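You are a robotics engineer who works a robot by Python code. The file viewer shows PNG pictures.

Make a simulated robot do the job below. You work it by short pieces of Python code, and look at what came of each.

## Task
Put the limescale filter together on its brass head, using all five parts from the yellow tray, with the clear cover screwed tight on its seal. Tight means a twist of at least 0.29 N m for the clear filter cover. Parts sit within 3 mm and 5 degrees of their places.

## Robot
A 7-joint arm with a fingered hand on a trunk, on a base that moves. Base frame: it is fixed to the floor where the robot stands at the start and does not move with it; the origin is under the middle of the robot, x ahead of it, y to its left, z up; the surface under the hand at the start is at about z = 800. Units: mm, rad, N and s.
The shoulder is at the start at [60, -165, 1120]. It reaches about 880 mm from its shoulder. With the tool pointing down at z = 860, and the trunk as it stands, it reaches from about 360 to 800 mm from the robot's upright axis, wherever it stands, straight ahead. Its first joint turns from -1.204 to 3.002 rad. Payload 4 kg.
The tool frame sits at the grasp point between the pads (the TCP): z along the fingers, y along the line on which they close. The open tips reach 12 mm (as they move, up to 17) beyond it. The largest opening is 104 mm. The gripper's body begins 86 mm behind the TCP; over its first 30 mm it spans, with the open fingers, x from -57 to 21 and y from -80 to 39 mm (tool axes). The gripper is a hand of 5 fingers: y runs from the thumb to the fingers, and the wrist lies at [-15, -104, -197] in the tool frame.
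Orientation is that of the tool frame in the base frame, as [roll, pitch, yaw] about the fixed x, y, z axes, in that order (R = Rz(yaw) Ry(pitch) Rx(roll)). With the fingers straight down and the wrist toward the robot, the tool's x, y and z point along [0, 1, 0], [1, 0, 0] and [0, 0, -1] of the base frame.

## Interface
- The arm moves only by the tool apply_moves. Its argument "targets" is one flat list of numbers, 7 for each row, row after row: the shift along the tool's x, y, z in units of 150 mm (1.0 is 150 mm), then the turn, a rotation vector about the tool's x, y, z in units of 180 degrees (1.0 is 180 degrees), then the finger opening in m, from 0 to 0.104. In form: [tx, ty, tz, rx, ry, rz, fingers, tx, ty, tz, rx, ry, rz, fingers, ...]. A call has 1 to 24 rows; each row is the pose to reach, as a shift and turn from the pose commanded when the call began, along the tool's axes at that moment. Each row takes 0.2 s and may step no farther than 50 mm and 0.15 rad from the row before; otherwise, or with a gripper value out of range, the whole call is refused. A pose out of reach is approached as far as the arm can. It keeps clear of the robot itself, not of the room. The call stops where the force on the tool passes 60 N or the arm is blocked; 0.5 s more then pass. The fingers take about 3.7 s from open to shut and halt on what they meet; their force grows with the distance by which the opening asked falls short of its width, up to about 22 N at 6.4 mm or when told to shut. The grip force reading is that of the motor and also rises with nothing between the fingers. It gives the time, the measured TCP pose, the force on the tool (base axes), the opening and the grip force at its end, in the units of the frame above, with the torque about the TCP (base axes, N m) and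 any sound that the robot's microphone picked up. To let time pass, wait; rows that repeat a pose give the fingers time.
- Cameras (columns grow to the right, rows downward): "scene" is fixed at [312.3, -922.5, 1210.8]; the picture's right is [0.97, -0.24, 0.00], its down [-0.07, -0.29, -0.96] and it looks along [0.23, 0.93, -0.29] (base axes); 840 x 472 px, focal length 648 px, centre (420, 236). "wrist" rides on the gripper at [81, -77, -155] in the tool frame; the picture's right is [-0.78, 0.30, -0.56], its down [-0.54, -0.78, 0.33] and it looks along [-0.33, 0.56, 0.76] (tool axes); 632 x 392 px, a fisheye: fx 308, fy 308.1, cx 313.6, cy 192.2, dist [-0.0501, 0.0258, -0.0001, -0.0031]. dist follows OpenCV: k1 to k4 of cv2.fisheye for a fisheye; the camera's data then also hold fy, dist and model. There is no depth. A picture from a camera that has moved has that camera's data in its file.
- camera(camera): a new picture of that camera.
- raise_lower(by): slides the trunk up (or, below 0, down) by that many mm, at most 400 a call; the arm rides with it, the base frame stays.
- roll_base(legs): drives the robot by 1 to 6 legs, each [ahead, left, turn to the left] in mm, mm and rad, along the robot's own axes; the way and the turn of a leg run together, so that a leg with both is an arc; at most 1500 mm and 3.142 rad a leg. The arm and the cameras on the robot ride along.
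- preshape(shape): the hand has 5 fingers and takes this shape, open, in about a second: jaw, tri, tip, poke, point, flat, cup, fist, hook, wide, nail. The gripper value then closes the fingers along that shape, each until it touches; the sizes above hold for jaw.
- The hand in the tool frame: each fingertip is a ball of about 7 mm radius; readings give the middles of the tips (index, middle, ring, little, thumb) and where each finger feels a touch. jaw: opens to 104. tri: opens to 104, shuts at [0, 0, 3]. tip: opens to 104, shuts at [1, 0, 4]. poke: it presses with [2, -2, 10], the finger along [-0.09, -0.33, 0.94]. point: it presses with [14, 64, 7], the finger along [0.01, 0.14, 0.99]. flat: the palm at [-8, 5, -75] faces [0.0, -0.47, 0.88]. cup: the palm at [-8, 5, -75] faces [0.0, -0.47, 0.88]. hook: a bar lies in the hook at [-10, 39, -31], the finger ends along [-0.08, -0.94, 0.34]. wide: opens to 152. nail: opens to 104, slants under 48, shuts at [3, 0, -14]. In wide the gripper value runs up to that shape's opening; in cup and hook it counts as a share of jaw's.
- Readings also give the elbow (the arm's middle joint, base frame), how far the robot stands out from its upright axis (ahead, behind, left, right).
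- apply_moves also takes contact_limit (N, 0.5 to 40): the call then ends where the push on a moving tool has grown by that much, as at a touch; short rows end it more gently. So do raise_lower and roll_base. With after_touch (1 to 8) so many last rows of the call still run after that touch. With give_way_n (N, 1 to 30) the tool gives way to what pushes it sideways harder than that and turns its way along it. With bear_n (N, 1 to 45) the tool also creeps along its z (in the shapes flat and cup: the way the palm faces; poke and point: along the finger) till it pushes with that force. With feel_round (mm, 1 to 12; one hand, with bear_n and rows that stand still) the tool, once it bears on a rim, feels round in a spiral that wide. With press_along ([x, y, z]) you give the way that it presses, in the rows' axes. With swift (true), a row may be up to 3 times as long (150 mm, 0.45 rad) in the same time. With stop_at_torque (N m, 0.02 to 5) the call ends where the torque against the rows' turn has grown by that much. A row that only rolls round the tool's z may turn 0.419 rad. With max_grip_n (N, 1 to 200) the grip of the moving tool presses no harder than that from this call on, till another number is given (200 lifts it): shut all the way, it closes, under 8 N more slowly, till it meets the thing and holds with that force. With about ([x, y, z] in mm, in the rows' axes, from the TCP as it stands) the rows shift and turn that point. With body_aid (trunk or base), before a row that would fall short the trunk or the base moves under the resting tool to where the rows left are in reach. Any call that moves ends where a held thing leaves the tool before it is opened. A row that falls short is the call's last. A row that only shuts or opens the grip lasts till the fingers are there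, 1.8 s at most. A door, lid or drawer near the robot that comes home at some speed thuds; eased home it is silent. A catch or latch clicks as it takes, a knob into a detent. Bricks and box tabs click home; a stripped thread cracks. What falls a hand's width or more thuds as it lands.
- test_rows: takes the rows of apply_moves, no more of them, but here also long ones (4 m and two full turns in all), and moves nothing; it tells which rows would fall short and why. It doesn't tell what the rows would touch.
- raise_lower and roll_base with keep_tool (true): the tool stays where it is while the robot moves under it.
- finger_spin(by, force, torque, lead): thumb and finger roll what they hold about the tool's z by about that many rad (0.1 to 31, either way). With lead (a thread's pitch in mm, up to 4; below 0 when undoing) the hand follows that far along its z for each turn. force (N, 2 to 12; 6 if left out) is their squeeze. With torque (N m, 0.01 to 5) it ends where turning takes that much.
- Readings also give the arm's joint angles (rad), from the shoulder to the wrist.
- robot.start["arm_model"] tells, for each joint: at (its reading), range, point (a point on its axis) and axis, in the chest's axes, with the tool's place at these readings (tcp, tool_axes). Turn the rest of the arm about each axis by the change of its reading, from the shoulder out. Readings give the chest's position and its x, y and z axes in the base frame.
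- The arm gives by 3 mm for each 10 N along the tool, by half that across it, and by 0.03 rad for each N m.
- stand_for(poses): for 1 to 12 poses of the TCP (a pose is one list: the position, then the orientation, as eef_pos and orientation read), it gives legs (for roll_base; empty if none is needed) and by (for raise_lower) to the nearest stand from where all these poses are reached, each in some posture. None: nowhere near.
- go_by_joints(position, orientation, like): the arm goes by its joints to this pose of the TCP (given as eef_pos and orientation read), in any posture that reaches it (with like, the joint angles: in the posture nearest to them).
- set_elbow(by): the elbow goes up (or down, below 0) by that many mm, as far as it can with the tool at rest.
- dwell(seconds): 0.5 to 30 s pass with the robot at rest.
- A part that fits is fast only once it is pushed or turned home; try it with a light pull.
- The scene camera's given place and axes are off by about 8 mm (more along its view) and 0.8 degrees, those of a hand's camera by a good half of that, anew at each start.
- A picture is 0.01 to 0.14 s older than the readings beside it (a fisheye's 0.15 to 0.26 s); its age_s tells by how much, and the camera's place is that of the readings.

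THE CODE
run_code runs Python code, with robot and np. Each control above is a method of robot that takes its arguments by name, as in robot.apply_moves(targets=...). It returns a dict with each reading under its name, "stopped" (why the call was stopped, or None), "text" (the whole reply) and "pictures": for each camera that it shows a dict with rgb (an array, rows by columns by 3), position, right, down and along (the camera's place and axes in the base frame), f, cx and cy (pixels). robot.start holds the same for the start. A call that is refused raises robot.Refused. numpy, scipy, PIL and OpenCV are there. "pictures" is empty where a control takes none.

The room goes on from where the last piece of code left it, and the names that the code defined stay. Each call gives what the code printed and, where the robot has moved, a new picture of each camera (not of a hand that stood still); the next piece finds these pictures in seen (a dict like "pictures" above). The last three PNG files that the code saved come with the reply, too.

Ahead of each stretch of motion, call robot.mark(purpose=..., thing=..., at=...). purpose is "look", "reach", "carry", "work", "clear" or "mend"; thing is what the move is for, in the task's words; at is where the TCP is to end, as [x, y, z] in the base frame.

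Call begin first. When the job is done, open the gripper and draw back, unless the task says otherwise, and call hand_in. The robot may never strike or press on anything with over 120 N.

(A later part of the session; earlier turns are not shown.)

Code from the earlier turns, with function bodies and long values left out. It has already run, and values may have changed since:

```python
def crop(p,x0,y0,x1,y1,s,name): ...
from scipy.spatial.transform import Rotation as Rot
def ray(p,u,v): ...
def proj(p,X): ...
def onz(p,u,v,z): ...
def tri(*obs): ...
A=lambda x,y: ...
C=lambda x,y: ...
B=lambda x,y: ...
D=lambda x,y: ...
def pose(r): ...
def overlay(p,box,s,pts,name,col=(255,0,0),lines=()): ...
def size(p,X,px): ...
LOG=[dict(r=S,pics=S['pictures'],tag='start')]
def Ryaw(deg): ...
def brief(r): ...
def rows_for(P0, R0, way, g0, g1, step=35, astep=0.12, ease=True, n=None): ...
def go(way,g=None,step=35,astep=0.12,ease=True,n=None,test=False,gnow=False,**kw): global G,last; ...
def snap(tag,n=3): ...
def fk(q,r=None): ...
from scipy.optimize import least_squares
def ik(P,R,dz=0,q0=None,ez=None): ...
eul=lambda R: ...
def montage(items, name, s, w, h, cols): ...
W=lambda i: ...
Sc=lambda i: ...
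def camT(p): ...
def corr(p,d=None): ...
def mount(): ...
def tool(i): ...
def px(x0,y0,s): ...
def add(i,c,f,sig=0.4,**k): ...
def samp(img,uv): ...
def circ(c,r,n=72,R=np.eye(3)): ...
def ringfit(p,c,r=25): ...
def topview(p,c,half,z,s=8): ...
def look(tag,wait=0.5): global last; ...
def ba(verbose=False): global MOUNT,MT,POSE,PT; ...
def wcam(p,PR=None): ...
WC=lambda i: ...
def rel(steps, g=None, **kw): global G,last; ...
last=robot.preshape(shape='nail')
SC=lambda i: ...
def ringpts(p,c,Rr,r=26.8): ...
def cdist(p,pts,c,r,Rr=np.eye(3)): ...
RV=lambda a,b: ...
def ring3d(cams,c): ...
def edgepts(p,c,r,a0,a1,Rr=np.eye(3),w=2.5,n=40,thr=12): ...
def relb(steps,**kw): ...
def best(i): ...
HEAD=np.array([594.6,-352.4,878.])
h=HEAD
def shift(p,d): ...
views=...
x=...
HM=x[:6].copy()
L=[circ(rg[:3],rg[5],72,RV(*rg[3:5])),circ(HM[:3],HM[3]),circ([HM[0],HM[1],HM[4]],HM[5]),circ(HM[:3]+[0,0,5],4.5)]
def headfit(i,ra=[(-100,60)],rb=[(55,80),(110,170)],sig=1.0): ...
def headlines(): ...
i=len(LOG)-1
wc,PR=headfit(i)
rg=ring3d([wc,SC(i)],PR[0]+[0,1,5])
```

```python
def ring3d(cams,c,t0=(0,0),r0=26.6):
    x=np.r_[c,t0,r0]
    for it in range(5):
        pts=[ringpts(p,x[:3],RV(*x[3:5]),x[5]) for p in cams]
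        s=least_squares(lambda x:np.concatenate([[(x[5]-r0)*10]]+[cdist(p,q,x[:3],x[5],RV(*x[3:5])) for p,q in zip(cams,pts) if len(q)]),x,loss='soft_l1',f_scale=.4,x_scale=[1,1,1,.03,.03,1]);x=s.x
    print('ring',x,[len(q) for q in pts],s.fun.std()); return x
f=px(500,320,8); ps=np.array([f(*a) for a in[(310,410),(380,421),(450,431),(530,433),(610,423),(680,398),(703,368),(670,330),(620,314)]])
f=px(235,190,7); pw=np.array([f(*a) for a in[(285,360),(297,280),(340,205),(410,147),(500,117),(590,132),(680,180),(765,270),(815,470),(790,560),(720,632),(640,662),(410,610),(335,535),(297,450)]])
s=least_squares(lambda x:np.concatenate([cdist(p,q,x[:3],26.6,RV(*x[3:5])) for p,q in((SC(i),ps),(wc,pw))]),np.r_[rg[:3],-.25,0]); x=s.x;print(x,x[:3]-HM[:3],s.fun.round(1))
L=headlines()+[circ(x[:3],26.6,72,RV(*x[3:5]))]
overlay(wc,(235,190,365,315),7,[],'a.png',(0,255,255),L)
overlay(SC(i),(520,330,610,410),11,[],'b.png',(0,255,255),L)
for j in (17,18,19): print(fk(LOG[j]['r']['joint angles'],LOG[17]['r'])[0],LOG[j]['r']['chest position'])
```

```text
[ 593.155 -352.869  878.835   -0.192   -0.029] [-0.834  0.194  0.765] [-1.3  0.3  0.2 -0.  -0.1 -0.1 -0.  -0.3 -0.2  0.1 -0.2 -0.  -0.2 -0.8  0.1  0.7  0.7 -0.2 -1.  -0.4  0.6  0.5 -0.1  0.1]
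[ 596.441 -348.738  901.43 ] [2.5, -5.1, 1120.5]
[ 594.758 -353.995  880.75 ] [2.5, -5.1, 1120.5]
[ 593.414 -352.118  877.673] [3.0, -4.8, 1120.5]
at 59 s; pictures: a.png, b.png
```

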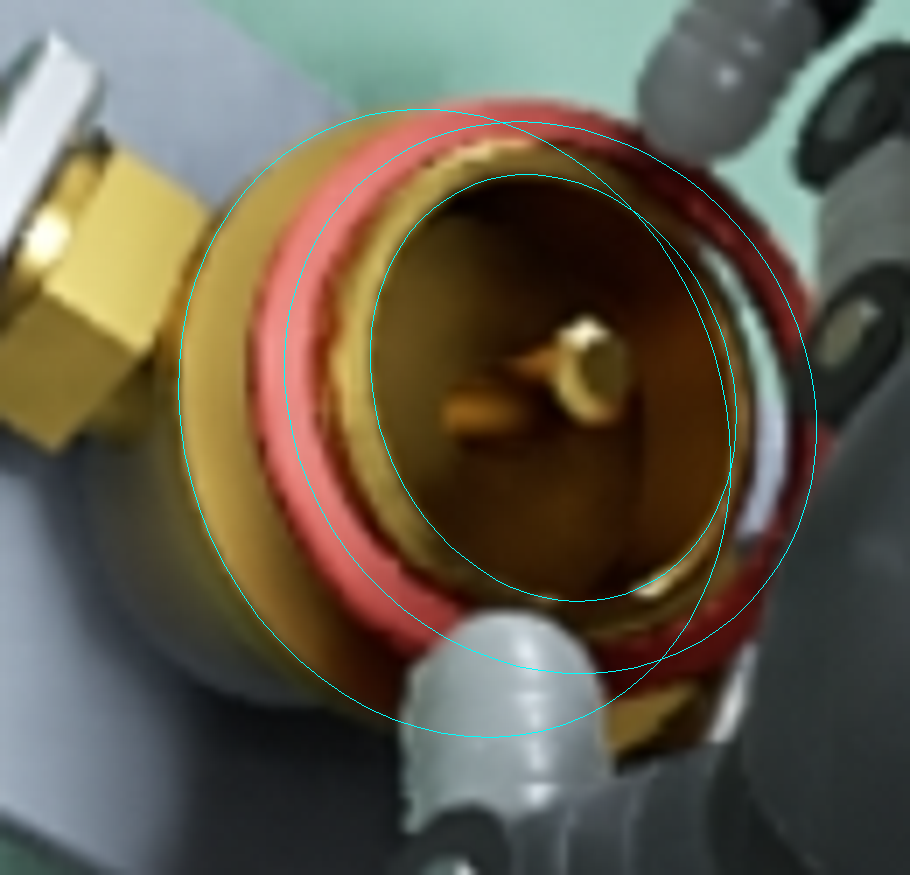

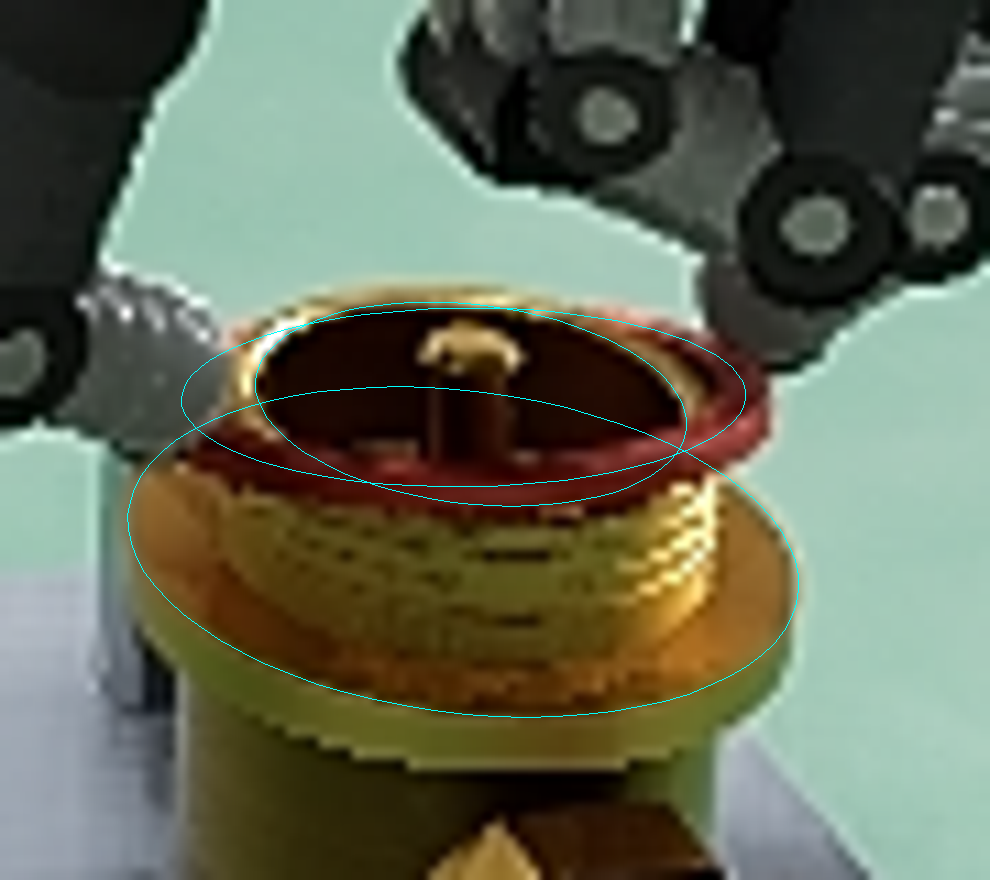

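```python
n=6
relb([(min(.7,.35*k),-.05*k,-5.6*k/n,.11*k/n,0,0) for k in range(1,n+1)],about=[1.7,-.3,-4.8],contact_limit=5.0)
p=look('ring levelled'); i=len(LOG)-1
wc,PR=headfit(i,ra=[(-100,160)],rb=[(110,160)])
rg=ring3d([wc,SC(i)],PR[0]+PR[1]@[1.7,-.3,-4.8],t0=(-.04,0)); print(rg[:3]-HM[:3])
L=headlines()+[circ(rg[:3],26.6,72,RV(*rg[3:5]))]
overlay(wc,(235,190,365,315),7,[],'a.png',(0,255,255),L)
crop(Sc(i),500,320,630,420,8,'b.png')
```

```text
t: 60.4
eef_pos: [594.3, -354.9, 869.1]
orientation: [3.139, -0.11, 1.57]
force: [1.2, -0.2, 0.8]
wrist_torque: [0.01, -0.02, 0.03]
grip_width: 53.1
grip_force: 8.5
shape: nail
fingertips: [[0.7, 32.8, -10.1], [-9.0, -2.7, -58.1], [-25.7, -4.5, -66.1], [-37.2, -4.6, -70.5], [0.1, -32.0, -11.3]]
touch: [[-1.7, 30.3, -4.1], -, -, -, [-1.7, -27.8, -2.9]]
joint angles: [1.428, 1.258, -1.55, 1.62, 1.335, -0.82, 0.482]
joints allow a turn about the tool's z of: [2.967, -1.92]
settled [594.3, -354.9, 868.9] [3.139, -0.11, 1.57] [1.33, 1.55, 1.65]
LOG 20 ring levelled
cam-derived [ 595.008 -355.676  868.578] [ 3.14  -0.111  1.571]
tool shift [-1.966  0.534 -0.121] res 0.6964627146579414 TCP [ 592.688 -354.753  868.618]
ring [ 594.408 -354.202  872.341   -0.029   -0.082   26.613] [33, 19] 0.3479771984471342
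[ 0.42  -1.138 -5.729]
at 61 s; pictures: scene, wrist, a.png, b.png
```

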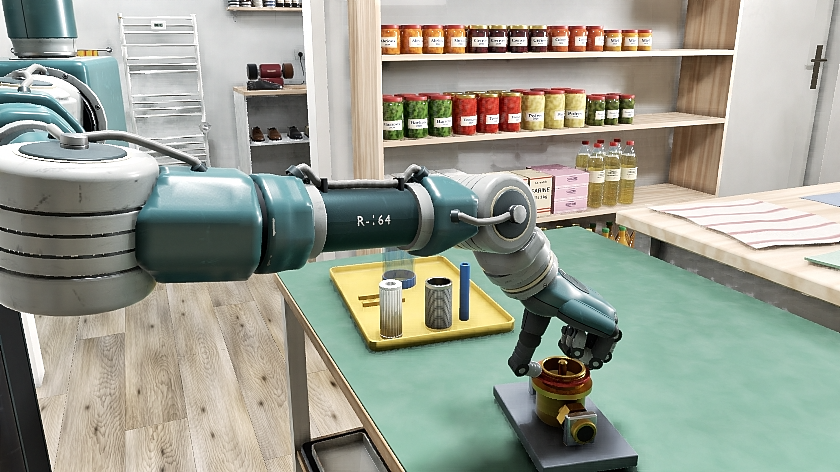

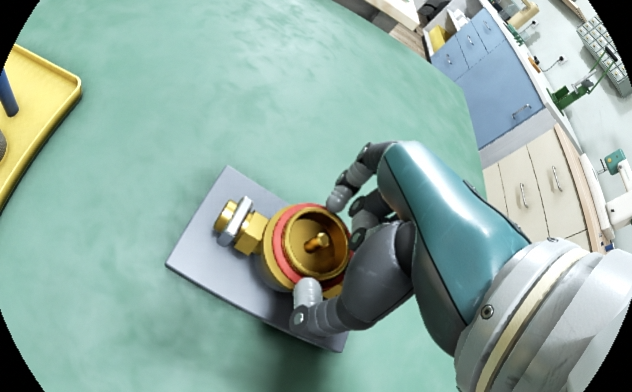

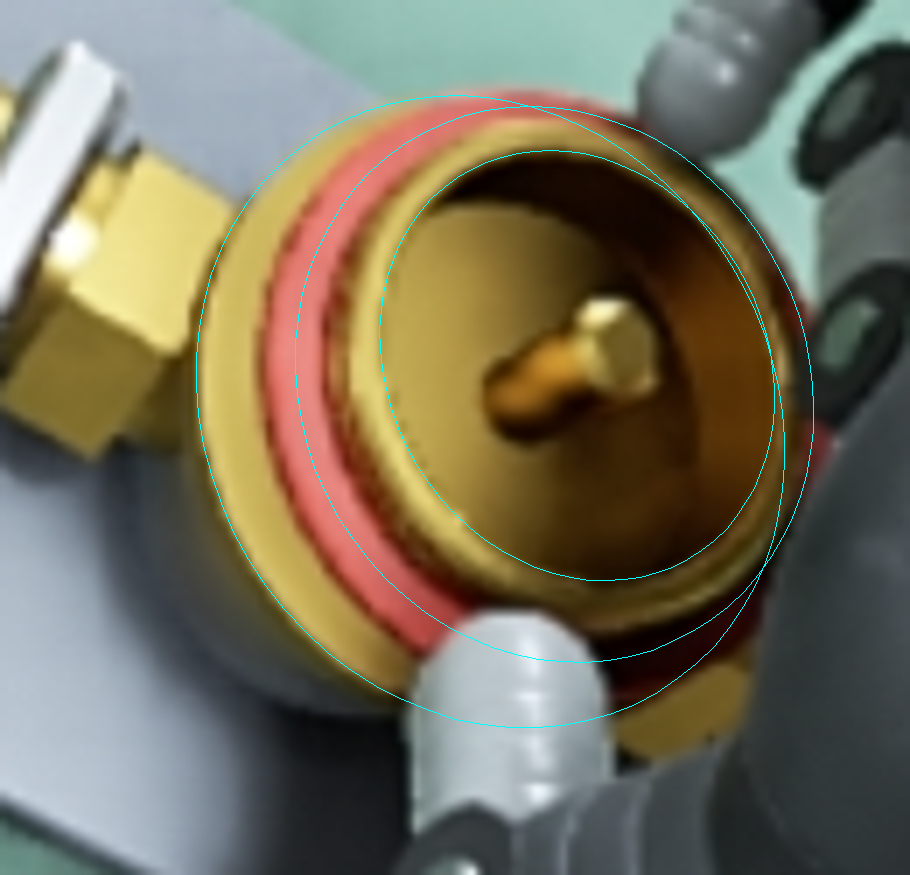

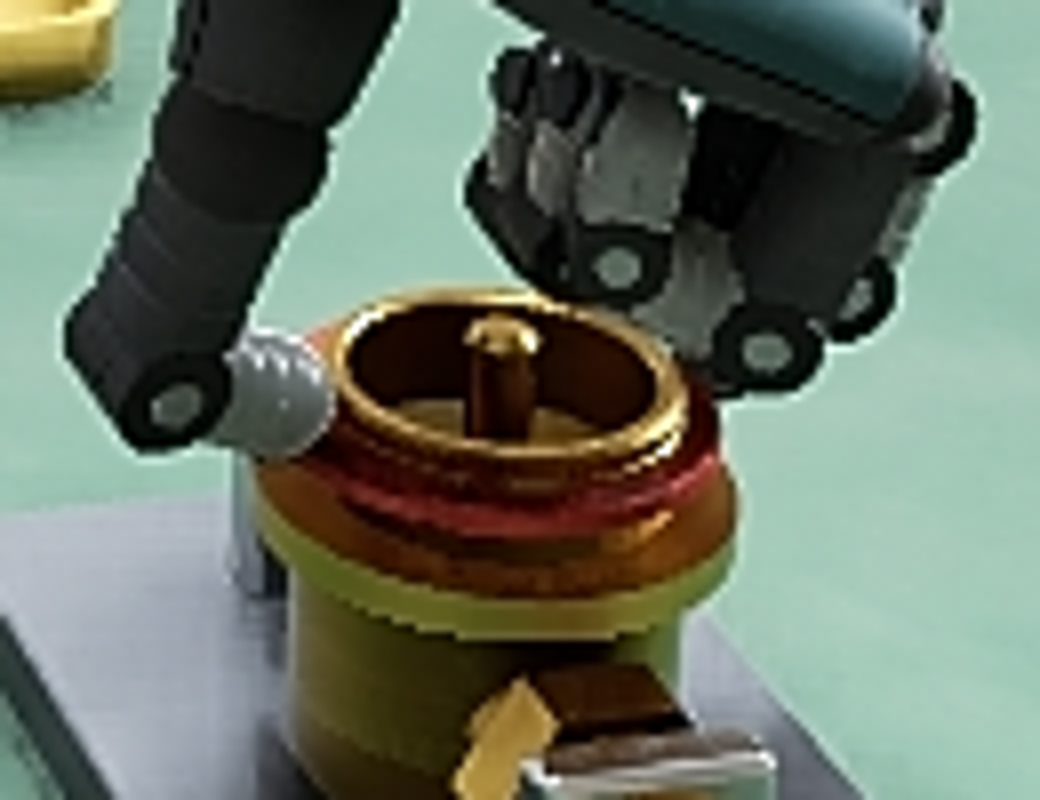

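```python
n=6
relb([(min(.6,.3*k),min(.5,.25*k),-7.0*k/n,-.02*k/n,0,0) for k in range(1,n+1)],about=[1.7,-.3,-4.8],contact_limit=4.0)
p=look('ring down'); i=len(LOG)-1
crop(W(i),235,190,365,315,7,'a.png')
crop(Sc(i),500,320,630,420,8,'b.png')
```

```text
t: 62.4
eef_pos: [595.2, -354.7, 861.2]
orientation: [3.139, -0.094, 1.571]
force: [-0.1, 0.1, 0.6]
wrist_torque: [0.02, 0.05, 0.02]
grip_width: 53.0
grip_force: 8.0
shape: nail
fingertips: [[0.7, 32.8, -10.1], [-9.0, -2.7, -58.1], [-25.7, -4.5, -66.1], [-37.2, -4.6, -70.5], [1.0, -31.5, -10.6]]
touch: [[-2.6, 28.8, -3.2], -, -, -, [-1.4, -28.8, -3.2]]
joint angles: [1.417, 1.25, -1.557, 1.621, 1.3, -0.813, 0.503]
joints allow a turn about the tool's z of: [2.967, -1.92]
settled [595.2, -354.6, 861.2] [3.139, -0.094, 1.571] [0.32, -0.4, 0.94]
LOG 21 ring down
cam-derived [ 594.6   -353.506  861.453] [ 3.14  -0.093  1.57 ]
at 63 s; pictures: scene, wrist, a.png, b.png
```

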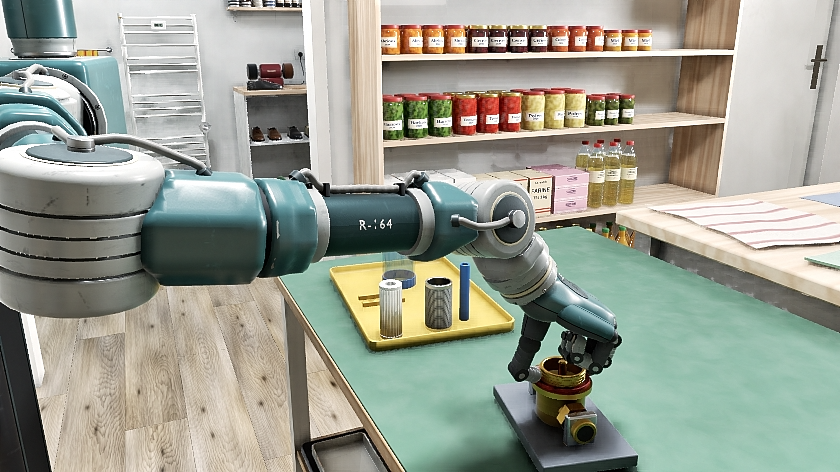

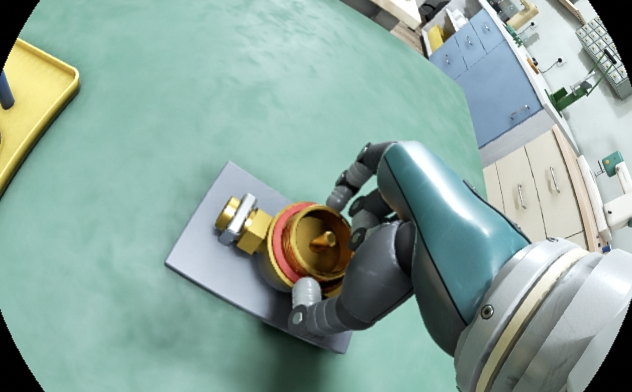

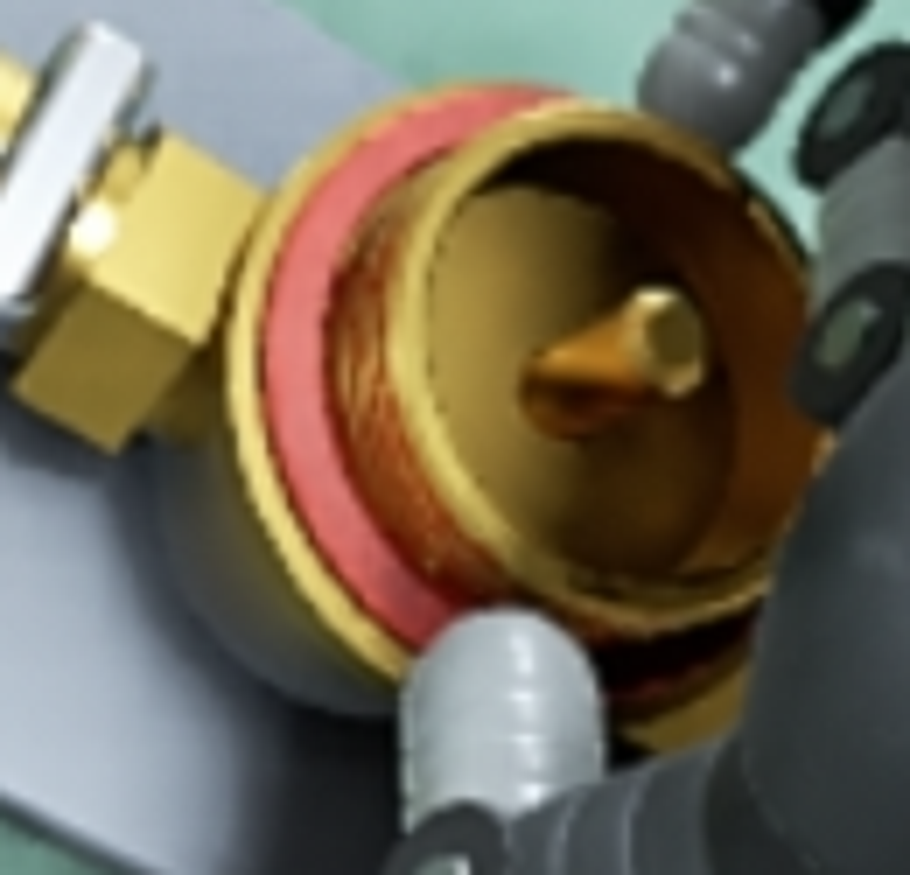

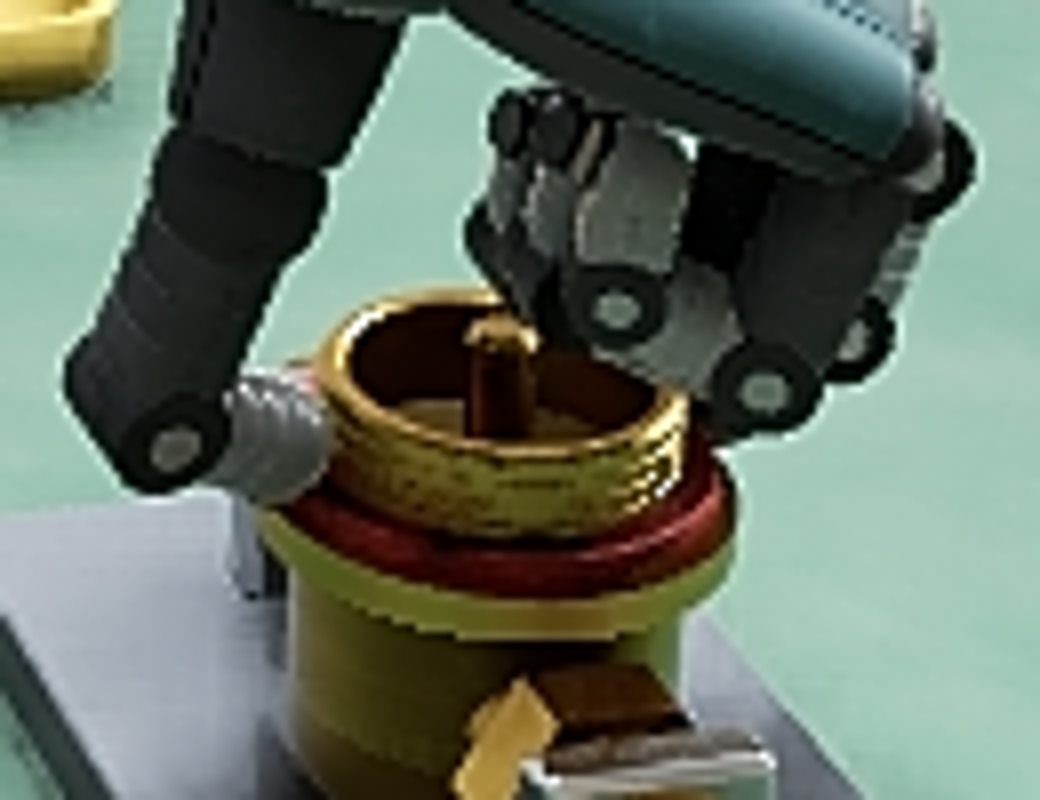

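```python
robot.mark(purpose='clear',thing='red seal ring',at=[594,-345,925])
relb([(0,0,.3),(0,0,2.5),(0,0,8),(0,0,20,-.02,0,0),(0,2,40,-.06,0,0),(0,8,62,-.094,0,0)],g=66)
p=look('ring placed'); i=len(LOG)-1
crop(Sc(i),500,320,630,420,8,'c.png')
robot.mark(purpose='reach',thing='blue tube',at=[580,-56,886])
last=robot.preshape(shape='tri'); G=104
way=[([588,-200,950],Ryaw(-12)),([581,-75,938],Ryaw(-24)),([580,-56,916],Ryaw(-25))]
r=go(way,g=34,test=True,step=28)
if 'every row' in r['text']:
    go(way,g=34,step=28)
    p=look('over tube'); i=len(LOG)-1
    wc=wcam(W(i),best(i))
    L=[circ(PT['tube'],7),circ(PT['tube']-[0,0,89],7),circ(PT['mesh'],19.5),circ(PT['cart'],16)]
    overlay(wc,(130,190,390,392),5,[],'a.png',(255,0,255),L)
    overlay(SC(i),(410,200,510,335),8,[],'b.png',(255,0,255),L)
```

```text
t: 65.5
eef_pos: [596.5, -346.9, 923.3]
orientation: [3.139, 0.001, 1.569]
force: [-0.1, 0.7, 0.0]
wrist_torque: [-0.03, 0.04, -0.01]
grip_width: 66.1
grip_force: 0.0
shape: nail
fingertips: [[0.5, 39.1, -0.5], [-8.5, -4.6, -46.7], [-24.4, -7.3, -55.8], [-36.6, -8.3, -61.9], [-0.7, -41.4, -1.0]]
joint angles: [1.518, 1.23, -1.501, 1.682, 1.234, -1.019, 0.539]
joints allow a turn about the tool's z of: [2.967, -2.094]
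settled [596.4, -346.6, 923.2] [3.14, 0.003, 1.569] [-0.35, -0.24, -0.11]
LOG 22 ring placed
cam-derived [ 595.888 -347.555  921.565] [3.14  0.002 1.57 ]
every row is in reach
fingertips at the last pose, as now bent (base frame): [[634.0, -71.0, 914.0], [626.0, -87.0, 913.0], [561.0, -75.0, 972.0], [555.0, -86.0, 979.0], [525.0, -30.0, 915.0]]
t: 70.2
eef_pos: [577.7, -55.0, 916.2]
orientation: [-3.14, -0.003, 1.138]
force: [0.2, -0.1, 0.8]
wrist_torque: [-0.01, -0.02, -0.01]
grip_width: 34.6
grip_force: 0.0
shape: tri
fingertips: [[7.9, 24.0, 3.7], [-9.9, 23.8, 3.7], [-24.4, -7.3, -55.8], [-36.2, -7.3, -62.2], [-0.4, -25.1, 2.8]]
joint angles: [1.555, 0.545, -1.567, 1.82, 0.913, -1.651, 1.684]
joints allow a turn about the tool's z of: [1.745, -4.014]
settled [577.6, -55.3, 916.3] [-3.14, -0.003, 1.138] [-0.06, -0.27, -0.32]
LOG 23 over tube
cam-derived [577.866 -55.89  916.007] [-3.141 -0.005  1.137]
at 71 s; pictures: scene, wrist, c.png, a.png, b.png
```

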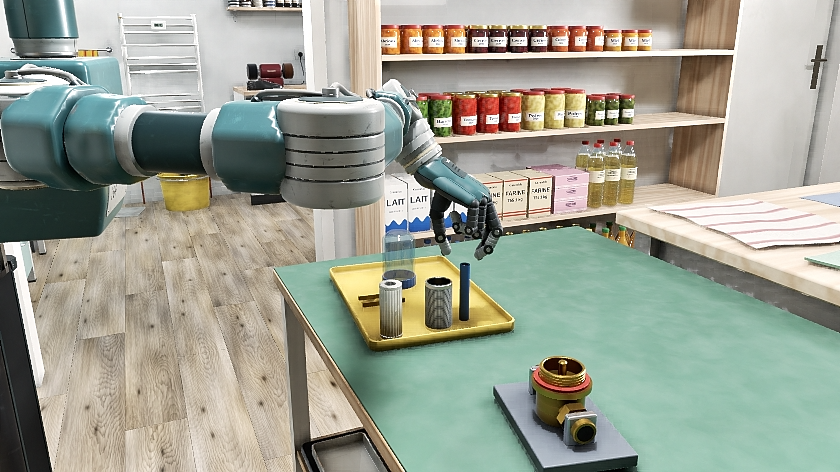

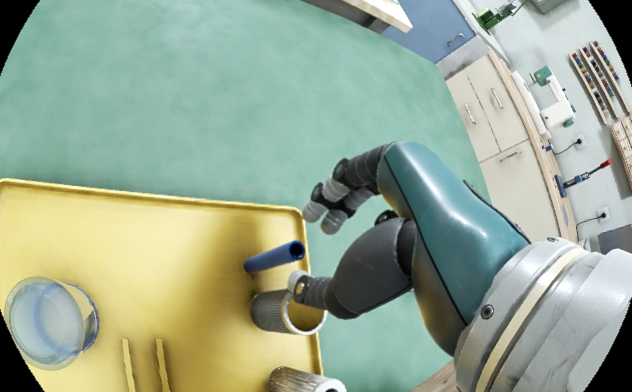

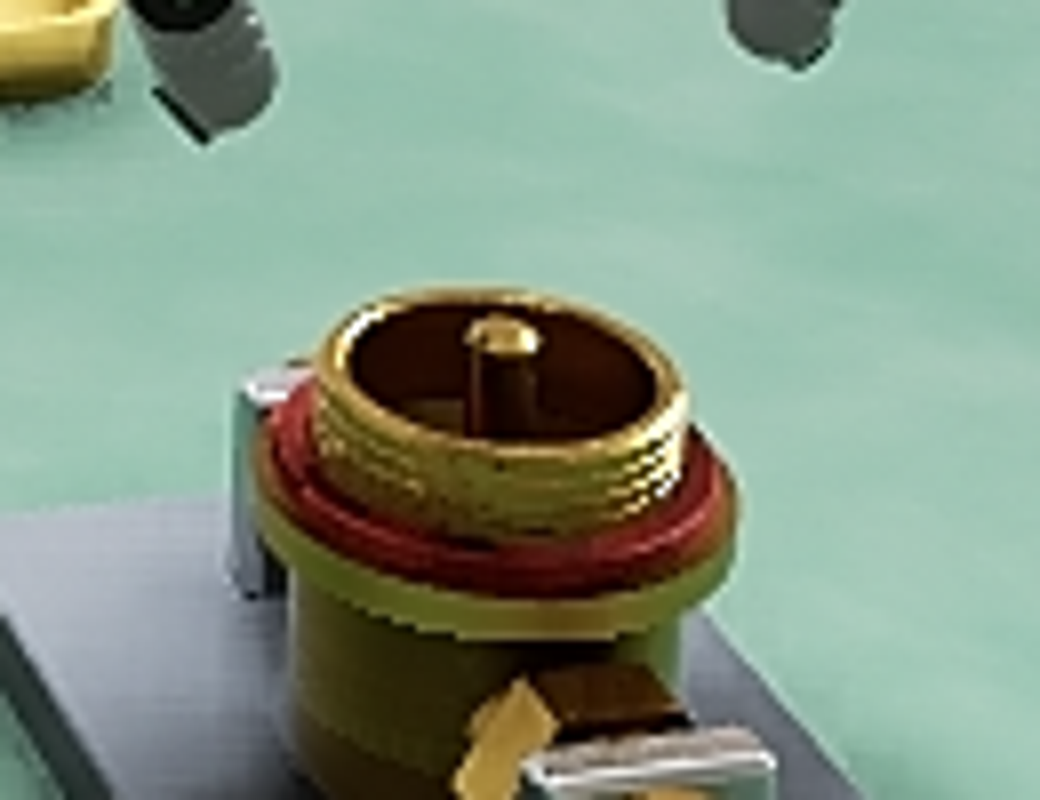

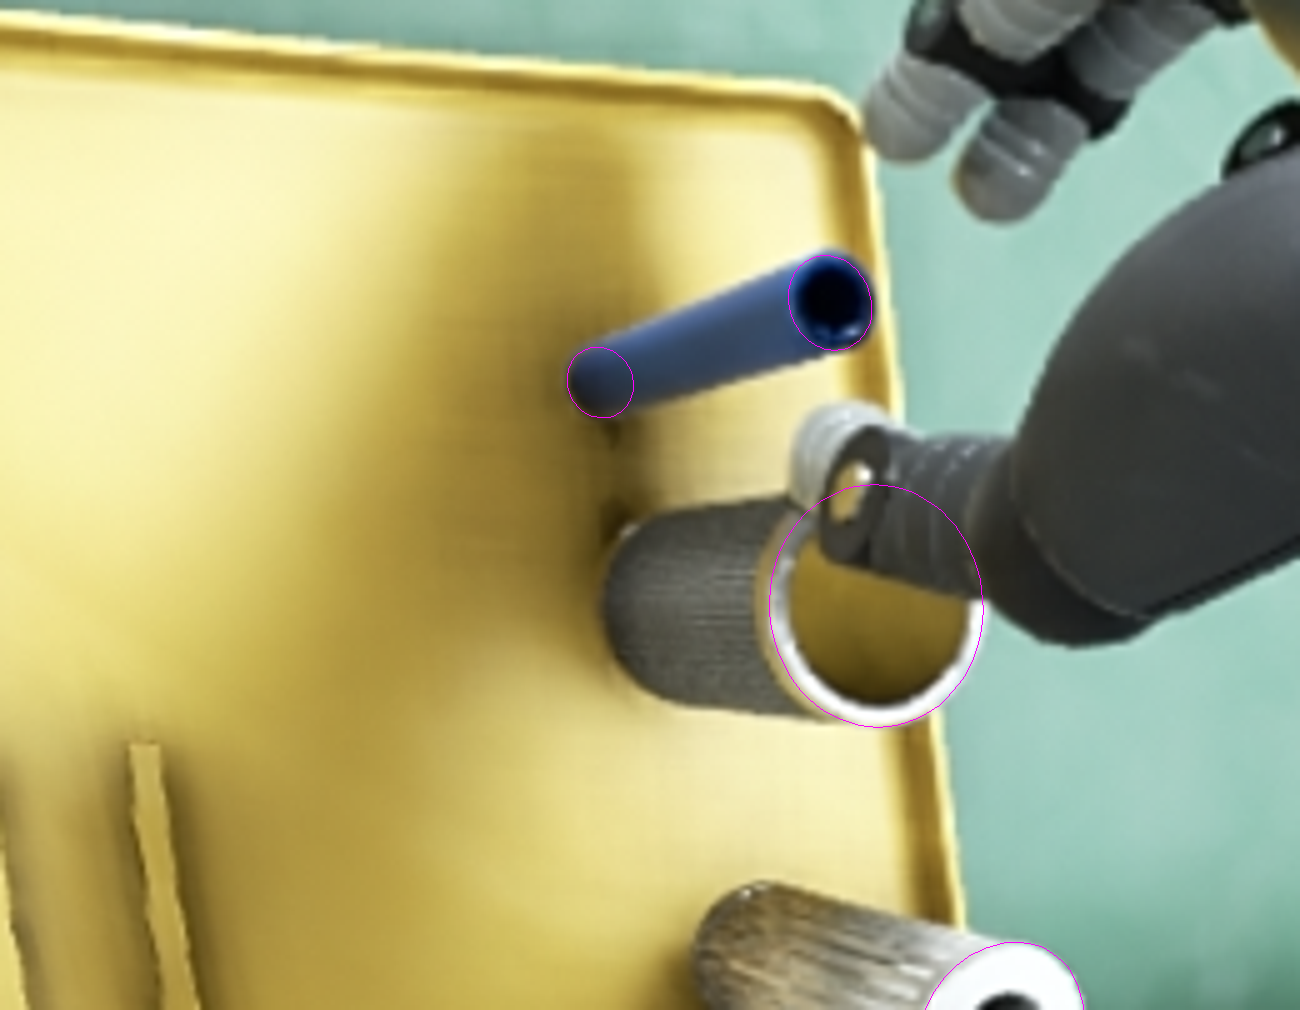

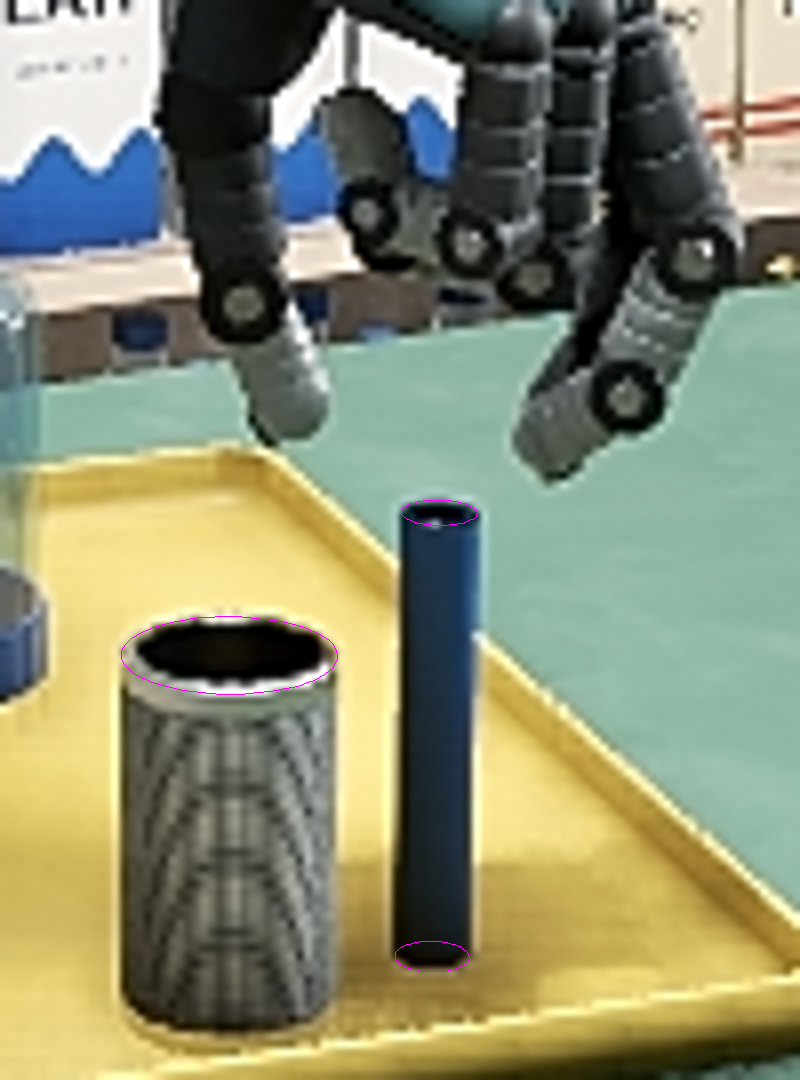

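```python
P,R=best(i)
tgt=np.array([580.8,-55.9,884.5])-R@[-.4,1.6,0]
d=tgt-P; print(d)
relb([d*[.5,.5,.15],d*[.9,.9,.42],d*[1,1,.7],d*[1,1,.92],d],g=24)
p=look('at tube'); i=len(LOG)-1; print(last['fingertips'])
wc=wcam(W(i),best(i))
L=[circ(PT['tube'],7.2),circ(PT['tube']-[0,0,89],7.2),circ(PT['mesh'],19.5),circ(PT['cart'],16)]
overlay(wc,(220,170,390,350),6,[],'a.png',(255,0,255),L)
overlay(SC(i),(410,220,510,335),8,[],'b.png',(255,0,255),L)
P,R=best(i); print(R.T@(PT['tube']-P))
```

```text
[  1.783   0.73  -31.65 ]
t: 72.1
eef_pos: [578.4, -53.9, 884.7]
orientation: [-3.14, -0.003, 1.138]
force: [-0.8, -0.4, 0.6]
wrist_torque: [-0.03, -0.02, -0.01]
grip_width: 24.9
grip_force: 0.1
shape: tri
fingertips: [[9.1, 19.1, 3.6], [-8.7, 19.8, 3.8], [-24.4, -7.3, -55.8], [-36.2, -7.3, -62.2], [0.0, -20.7, 2.8]]
joint angles: [1.531, 0.538, -1.618, 1.812, 0.878, -1.606, 1.717]
joints allow a turn about the tool's z of: [1.745, -4.014]
settled [578.4, -53.9, 884.8] [-3.14, -0.003, 1.138] [-0.55, -0.04, 0.09]
LOG 24 at tube
cam-derived [579.364 -54.264 885.278] [-3.14  -0.004  1.138]
[[9.1, 19.1, 3.6], [-8.7, 19.8, 3.8], [-24.4, -7.3, -55.8], [-36.2, -7.3, -62.2], [0.0, -20.7, 2.8]]
[-0.978  2.141 -8.196]
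at 73 s; pictures: scene, wrist, a.png, b.png
```

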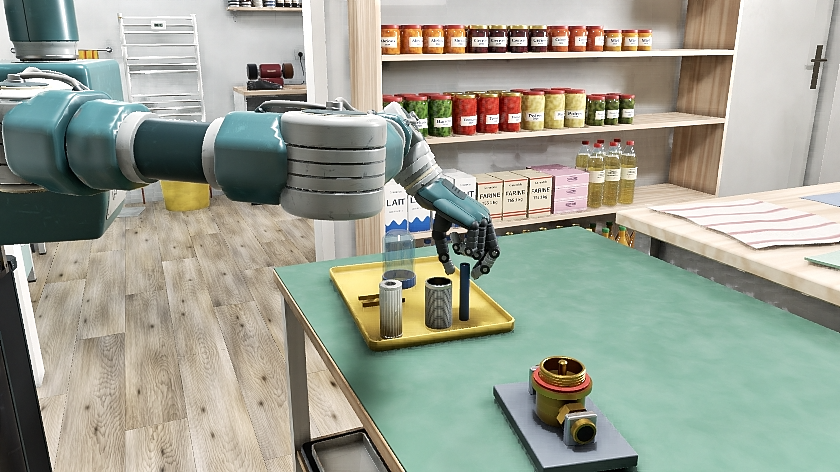

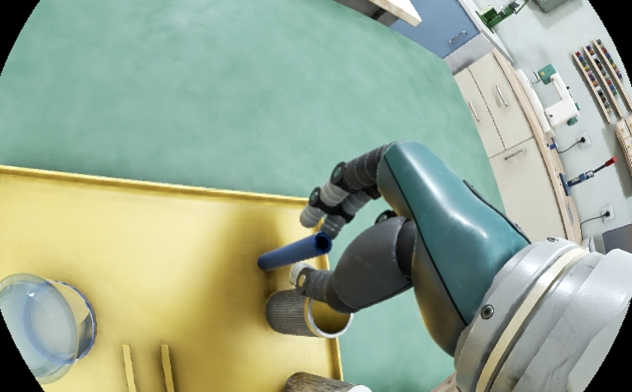

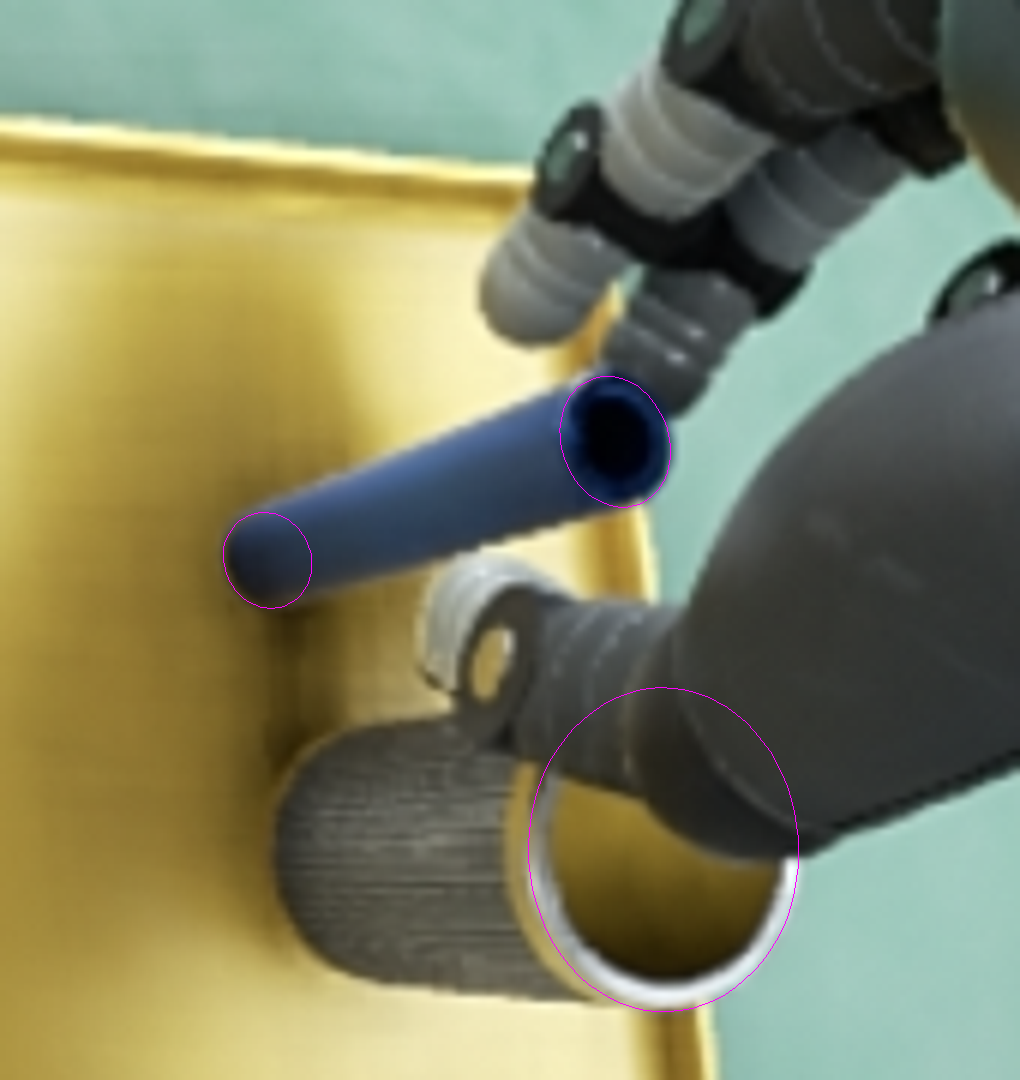

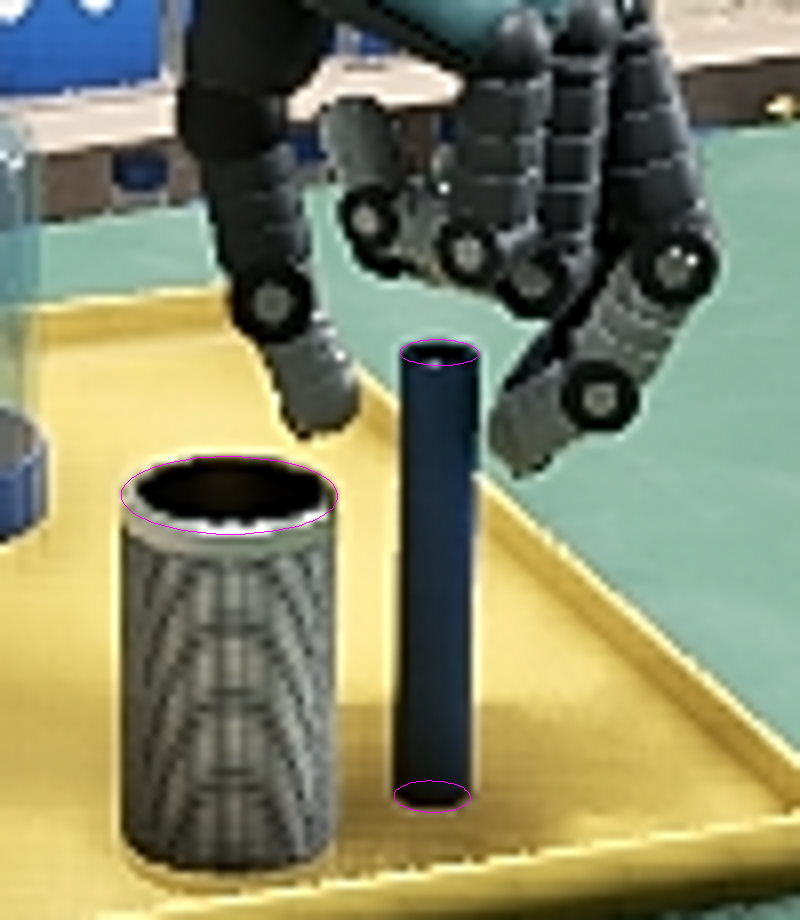

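```python
rel([(-1,0.2,0)]+[(-1,0.2,0)]*1,g=20)
rel([(0,0,0)]*3,g=0,max_grip_n=7)
p=snap('tube gripped'); i=len(LOG)-1
wc=wcam(W(i),best(i))
overlay(wc,(220,170,390,350),6,[],'a.png',(255,0,255),L)
overlay(SC(i),(410,220,510,335),8,[],'b.png',(255,0,255),L)
```

```text
t: 73.5
eef_pos: [577.8, -55.2, 886.4]
orientation: [-3.14, -0.005, 1.138]
force: [-0.5, -0.7, 0.5]
wrist_torque: [0.0, -0.02, 0.03]
grip_width: 21.6
grip_force: 0.0
shape: tri
fingertips: [[9.1, 18.3, 4.1], [-8.6, 17.6, 4.4], [-25.1, -7.3, -57.2], [-37.2, -8.2, -62.5], [0.0, -14.9, 2.7]]
joint angles: [1.531, 0.541, -1.616, 1.812, 0.88, -1.606, 1.716]
joints allow a turn about the tool's z of: [1.745, -4.014]
t: 75.1
eef_pos: [577.7, -55.2, 886.3]
orientation: [-3.14, -0.003, 1.138]
force: [-1.0, -0.9, -0.6]
mean force: [0.03, 0.05, 0.08]
wrist_torque: [-0.04, -0.01, 0.0]
grip_width: 9.1
grip_force: 4.7
shape: tri
fingertips: [[9.5, 10.0, 3.9], [-9.1, 11.5, 3.3], [-25.4, -6.8, -62.1], [-36.0, -7.0, -67.1], [0.3, -12.0, 2.5]]
touch: [[5.3, 6.4, 3.8], [-6.0, 7.4, 2.6], -, -, [-1.2, -5.8, 2.4]]
joint angles: [1.531, 0.541, -1.616, 1.812, 0.88, -1.606, 1.716]
joints allow a turn about the tool's z of: [1.745, -4.014]
LOG 25 tube gripped
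at 75 s; pictures: scene, wrist, a.png, b.png
```

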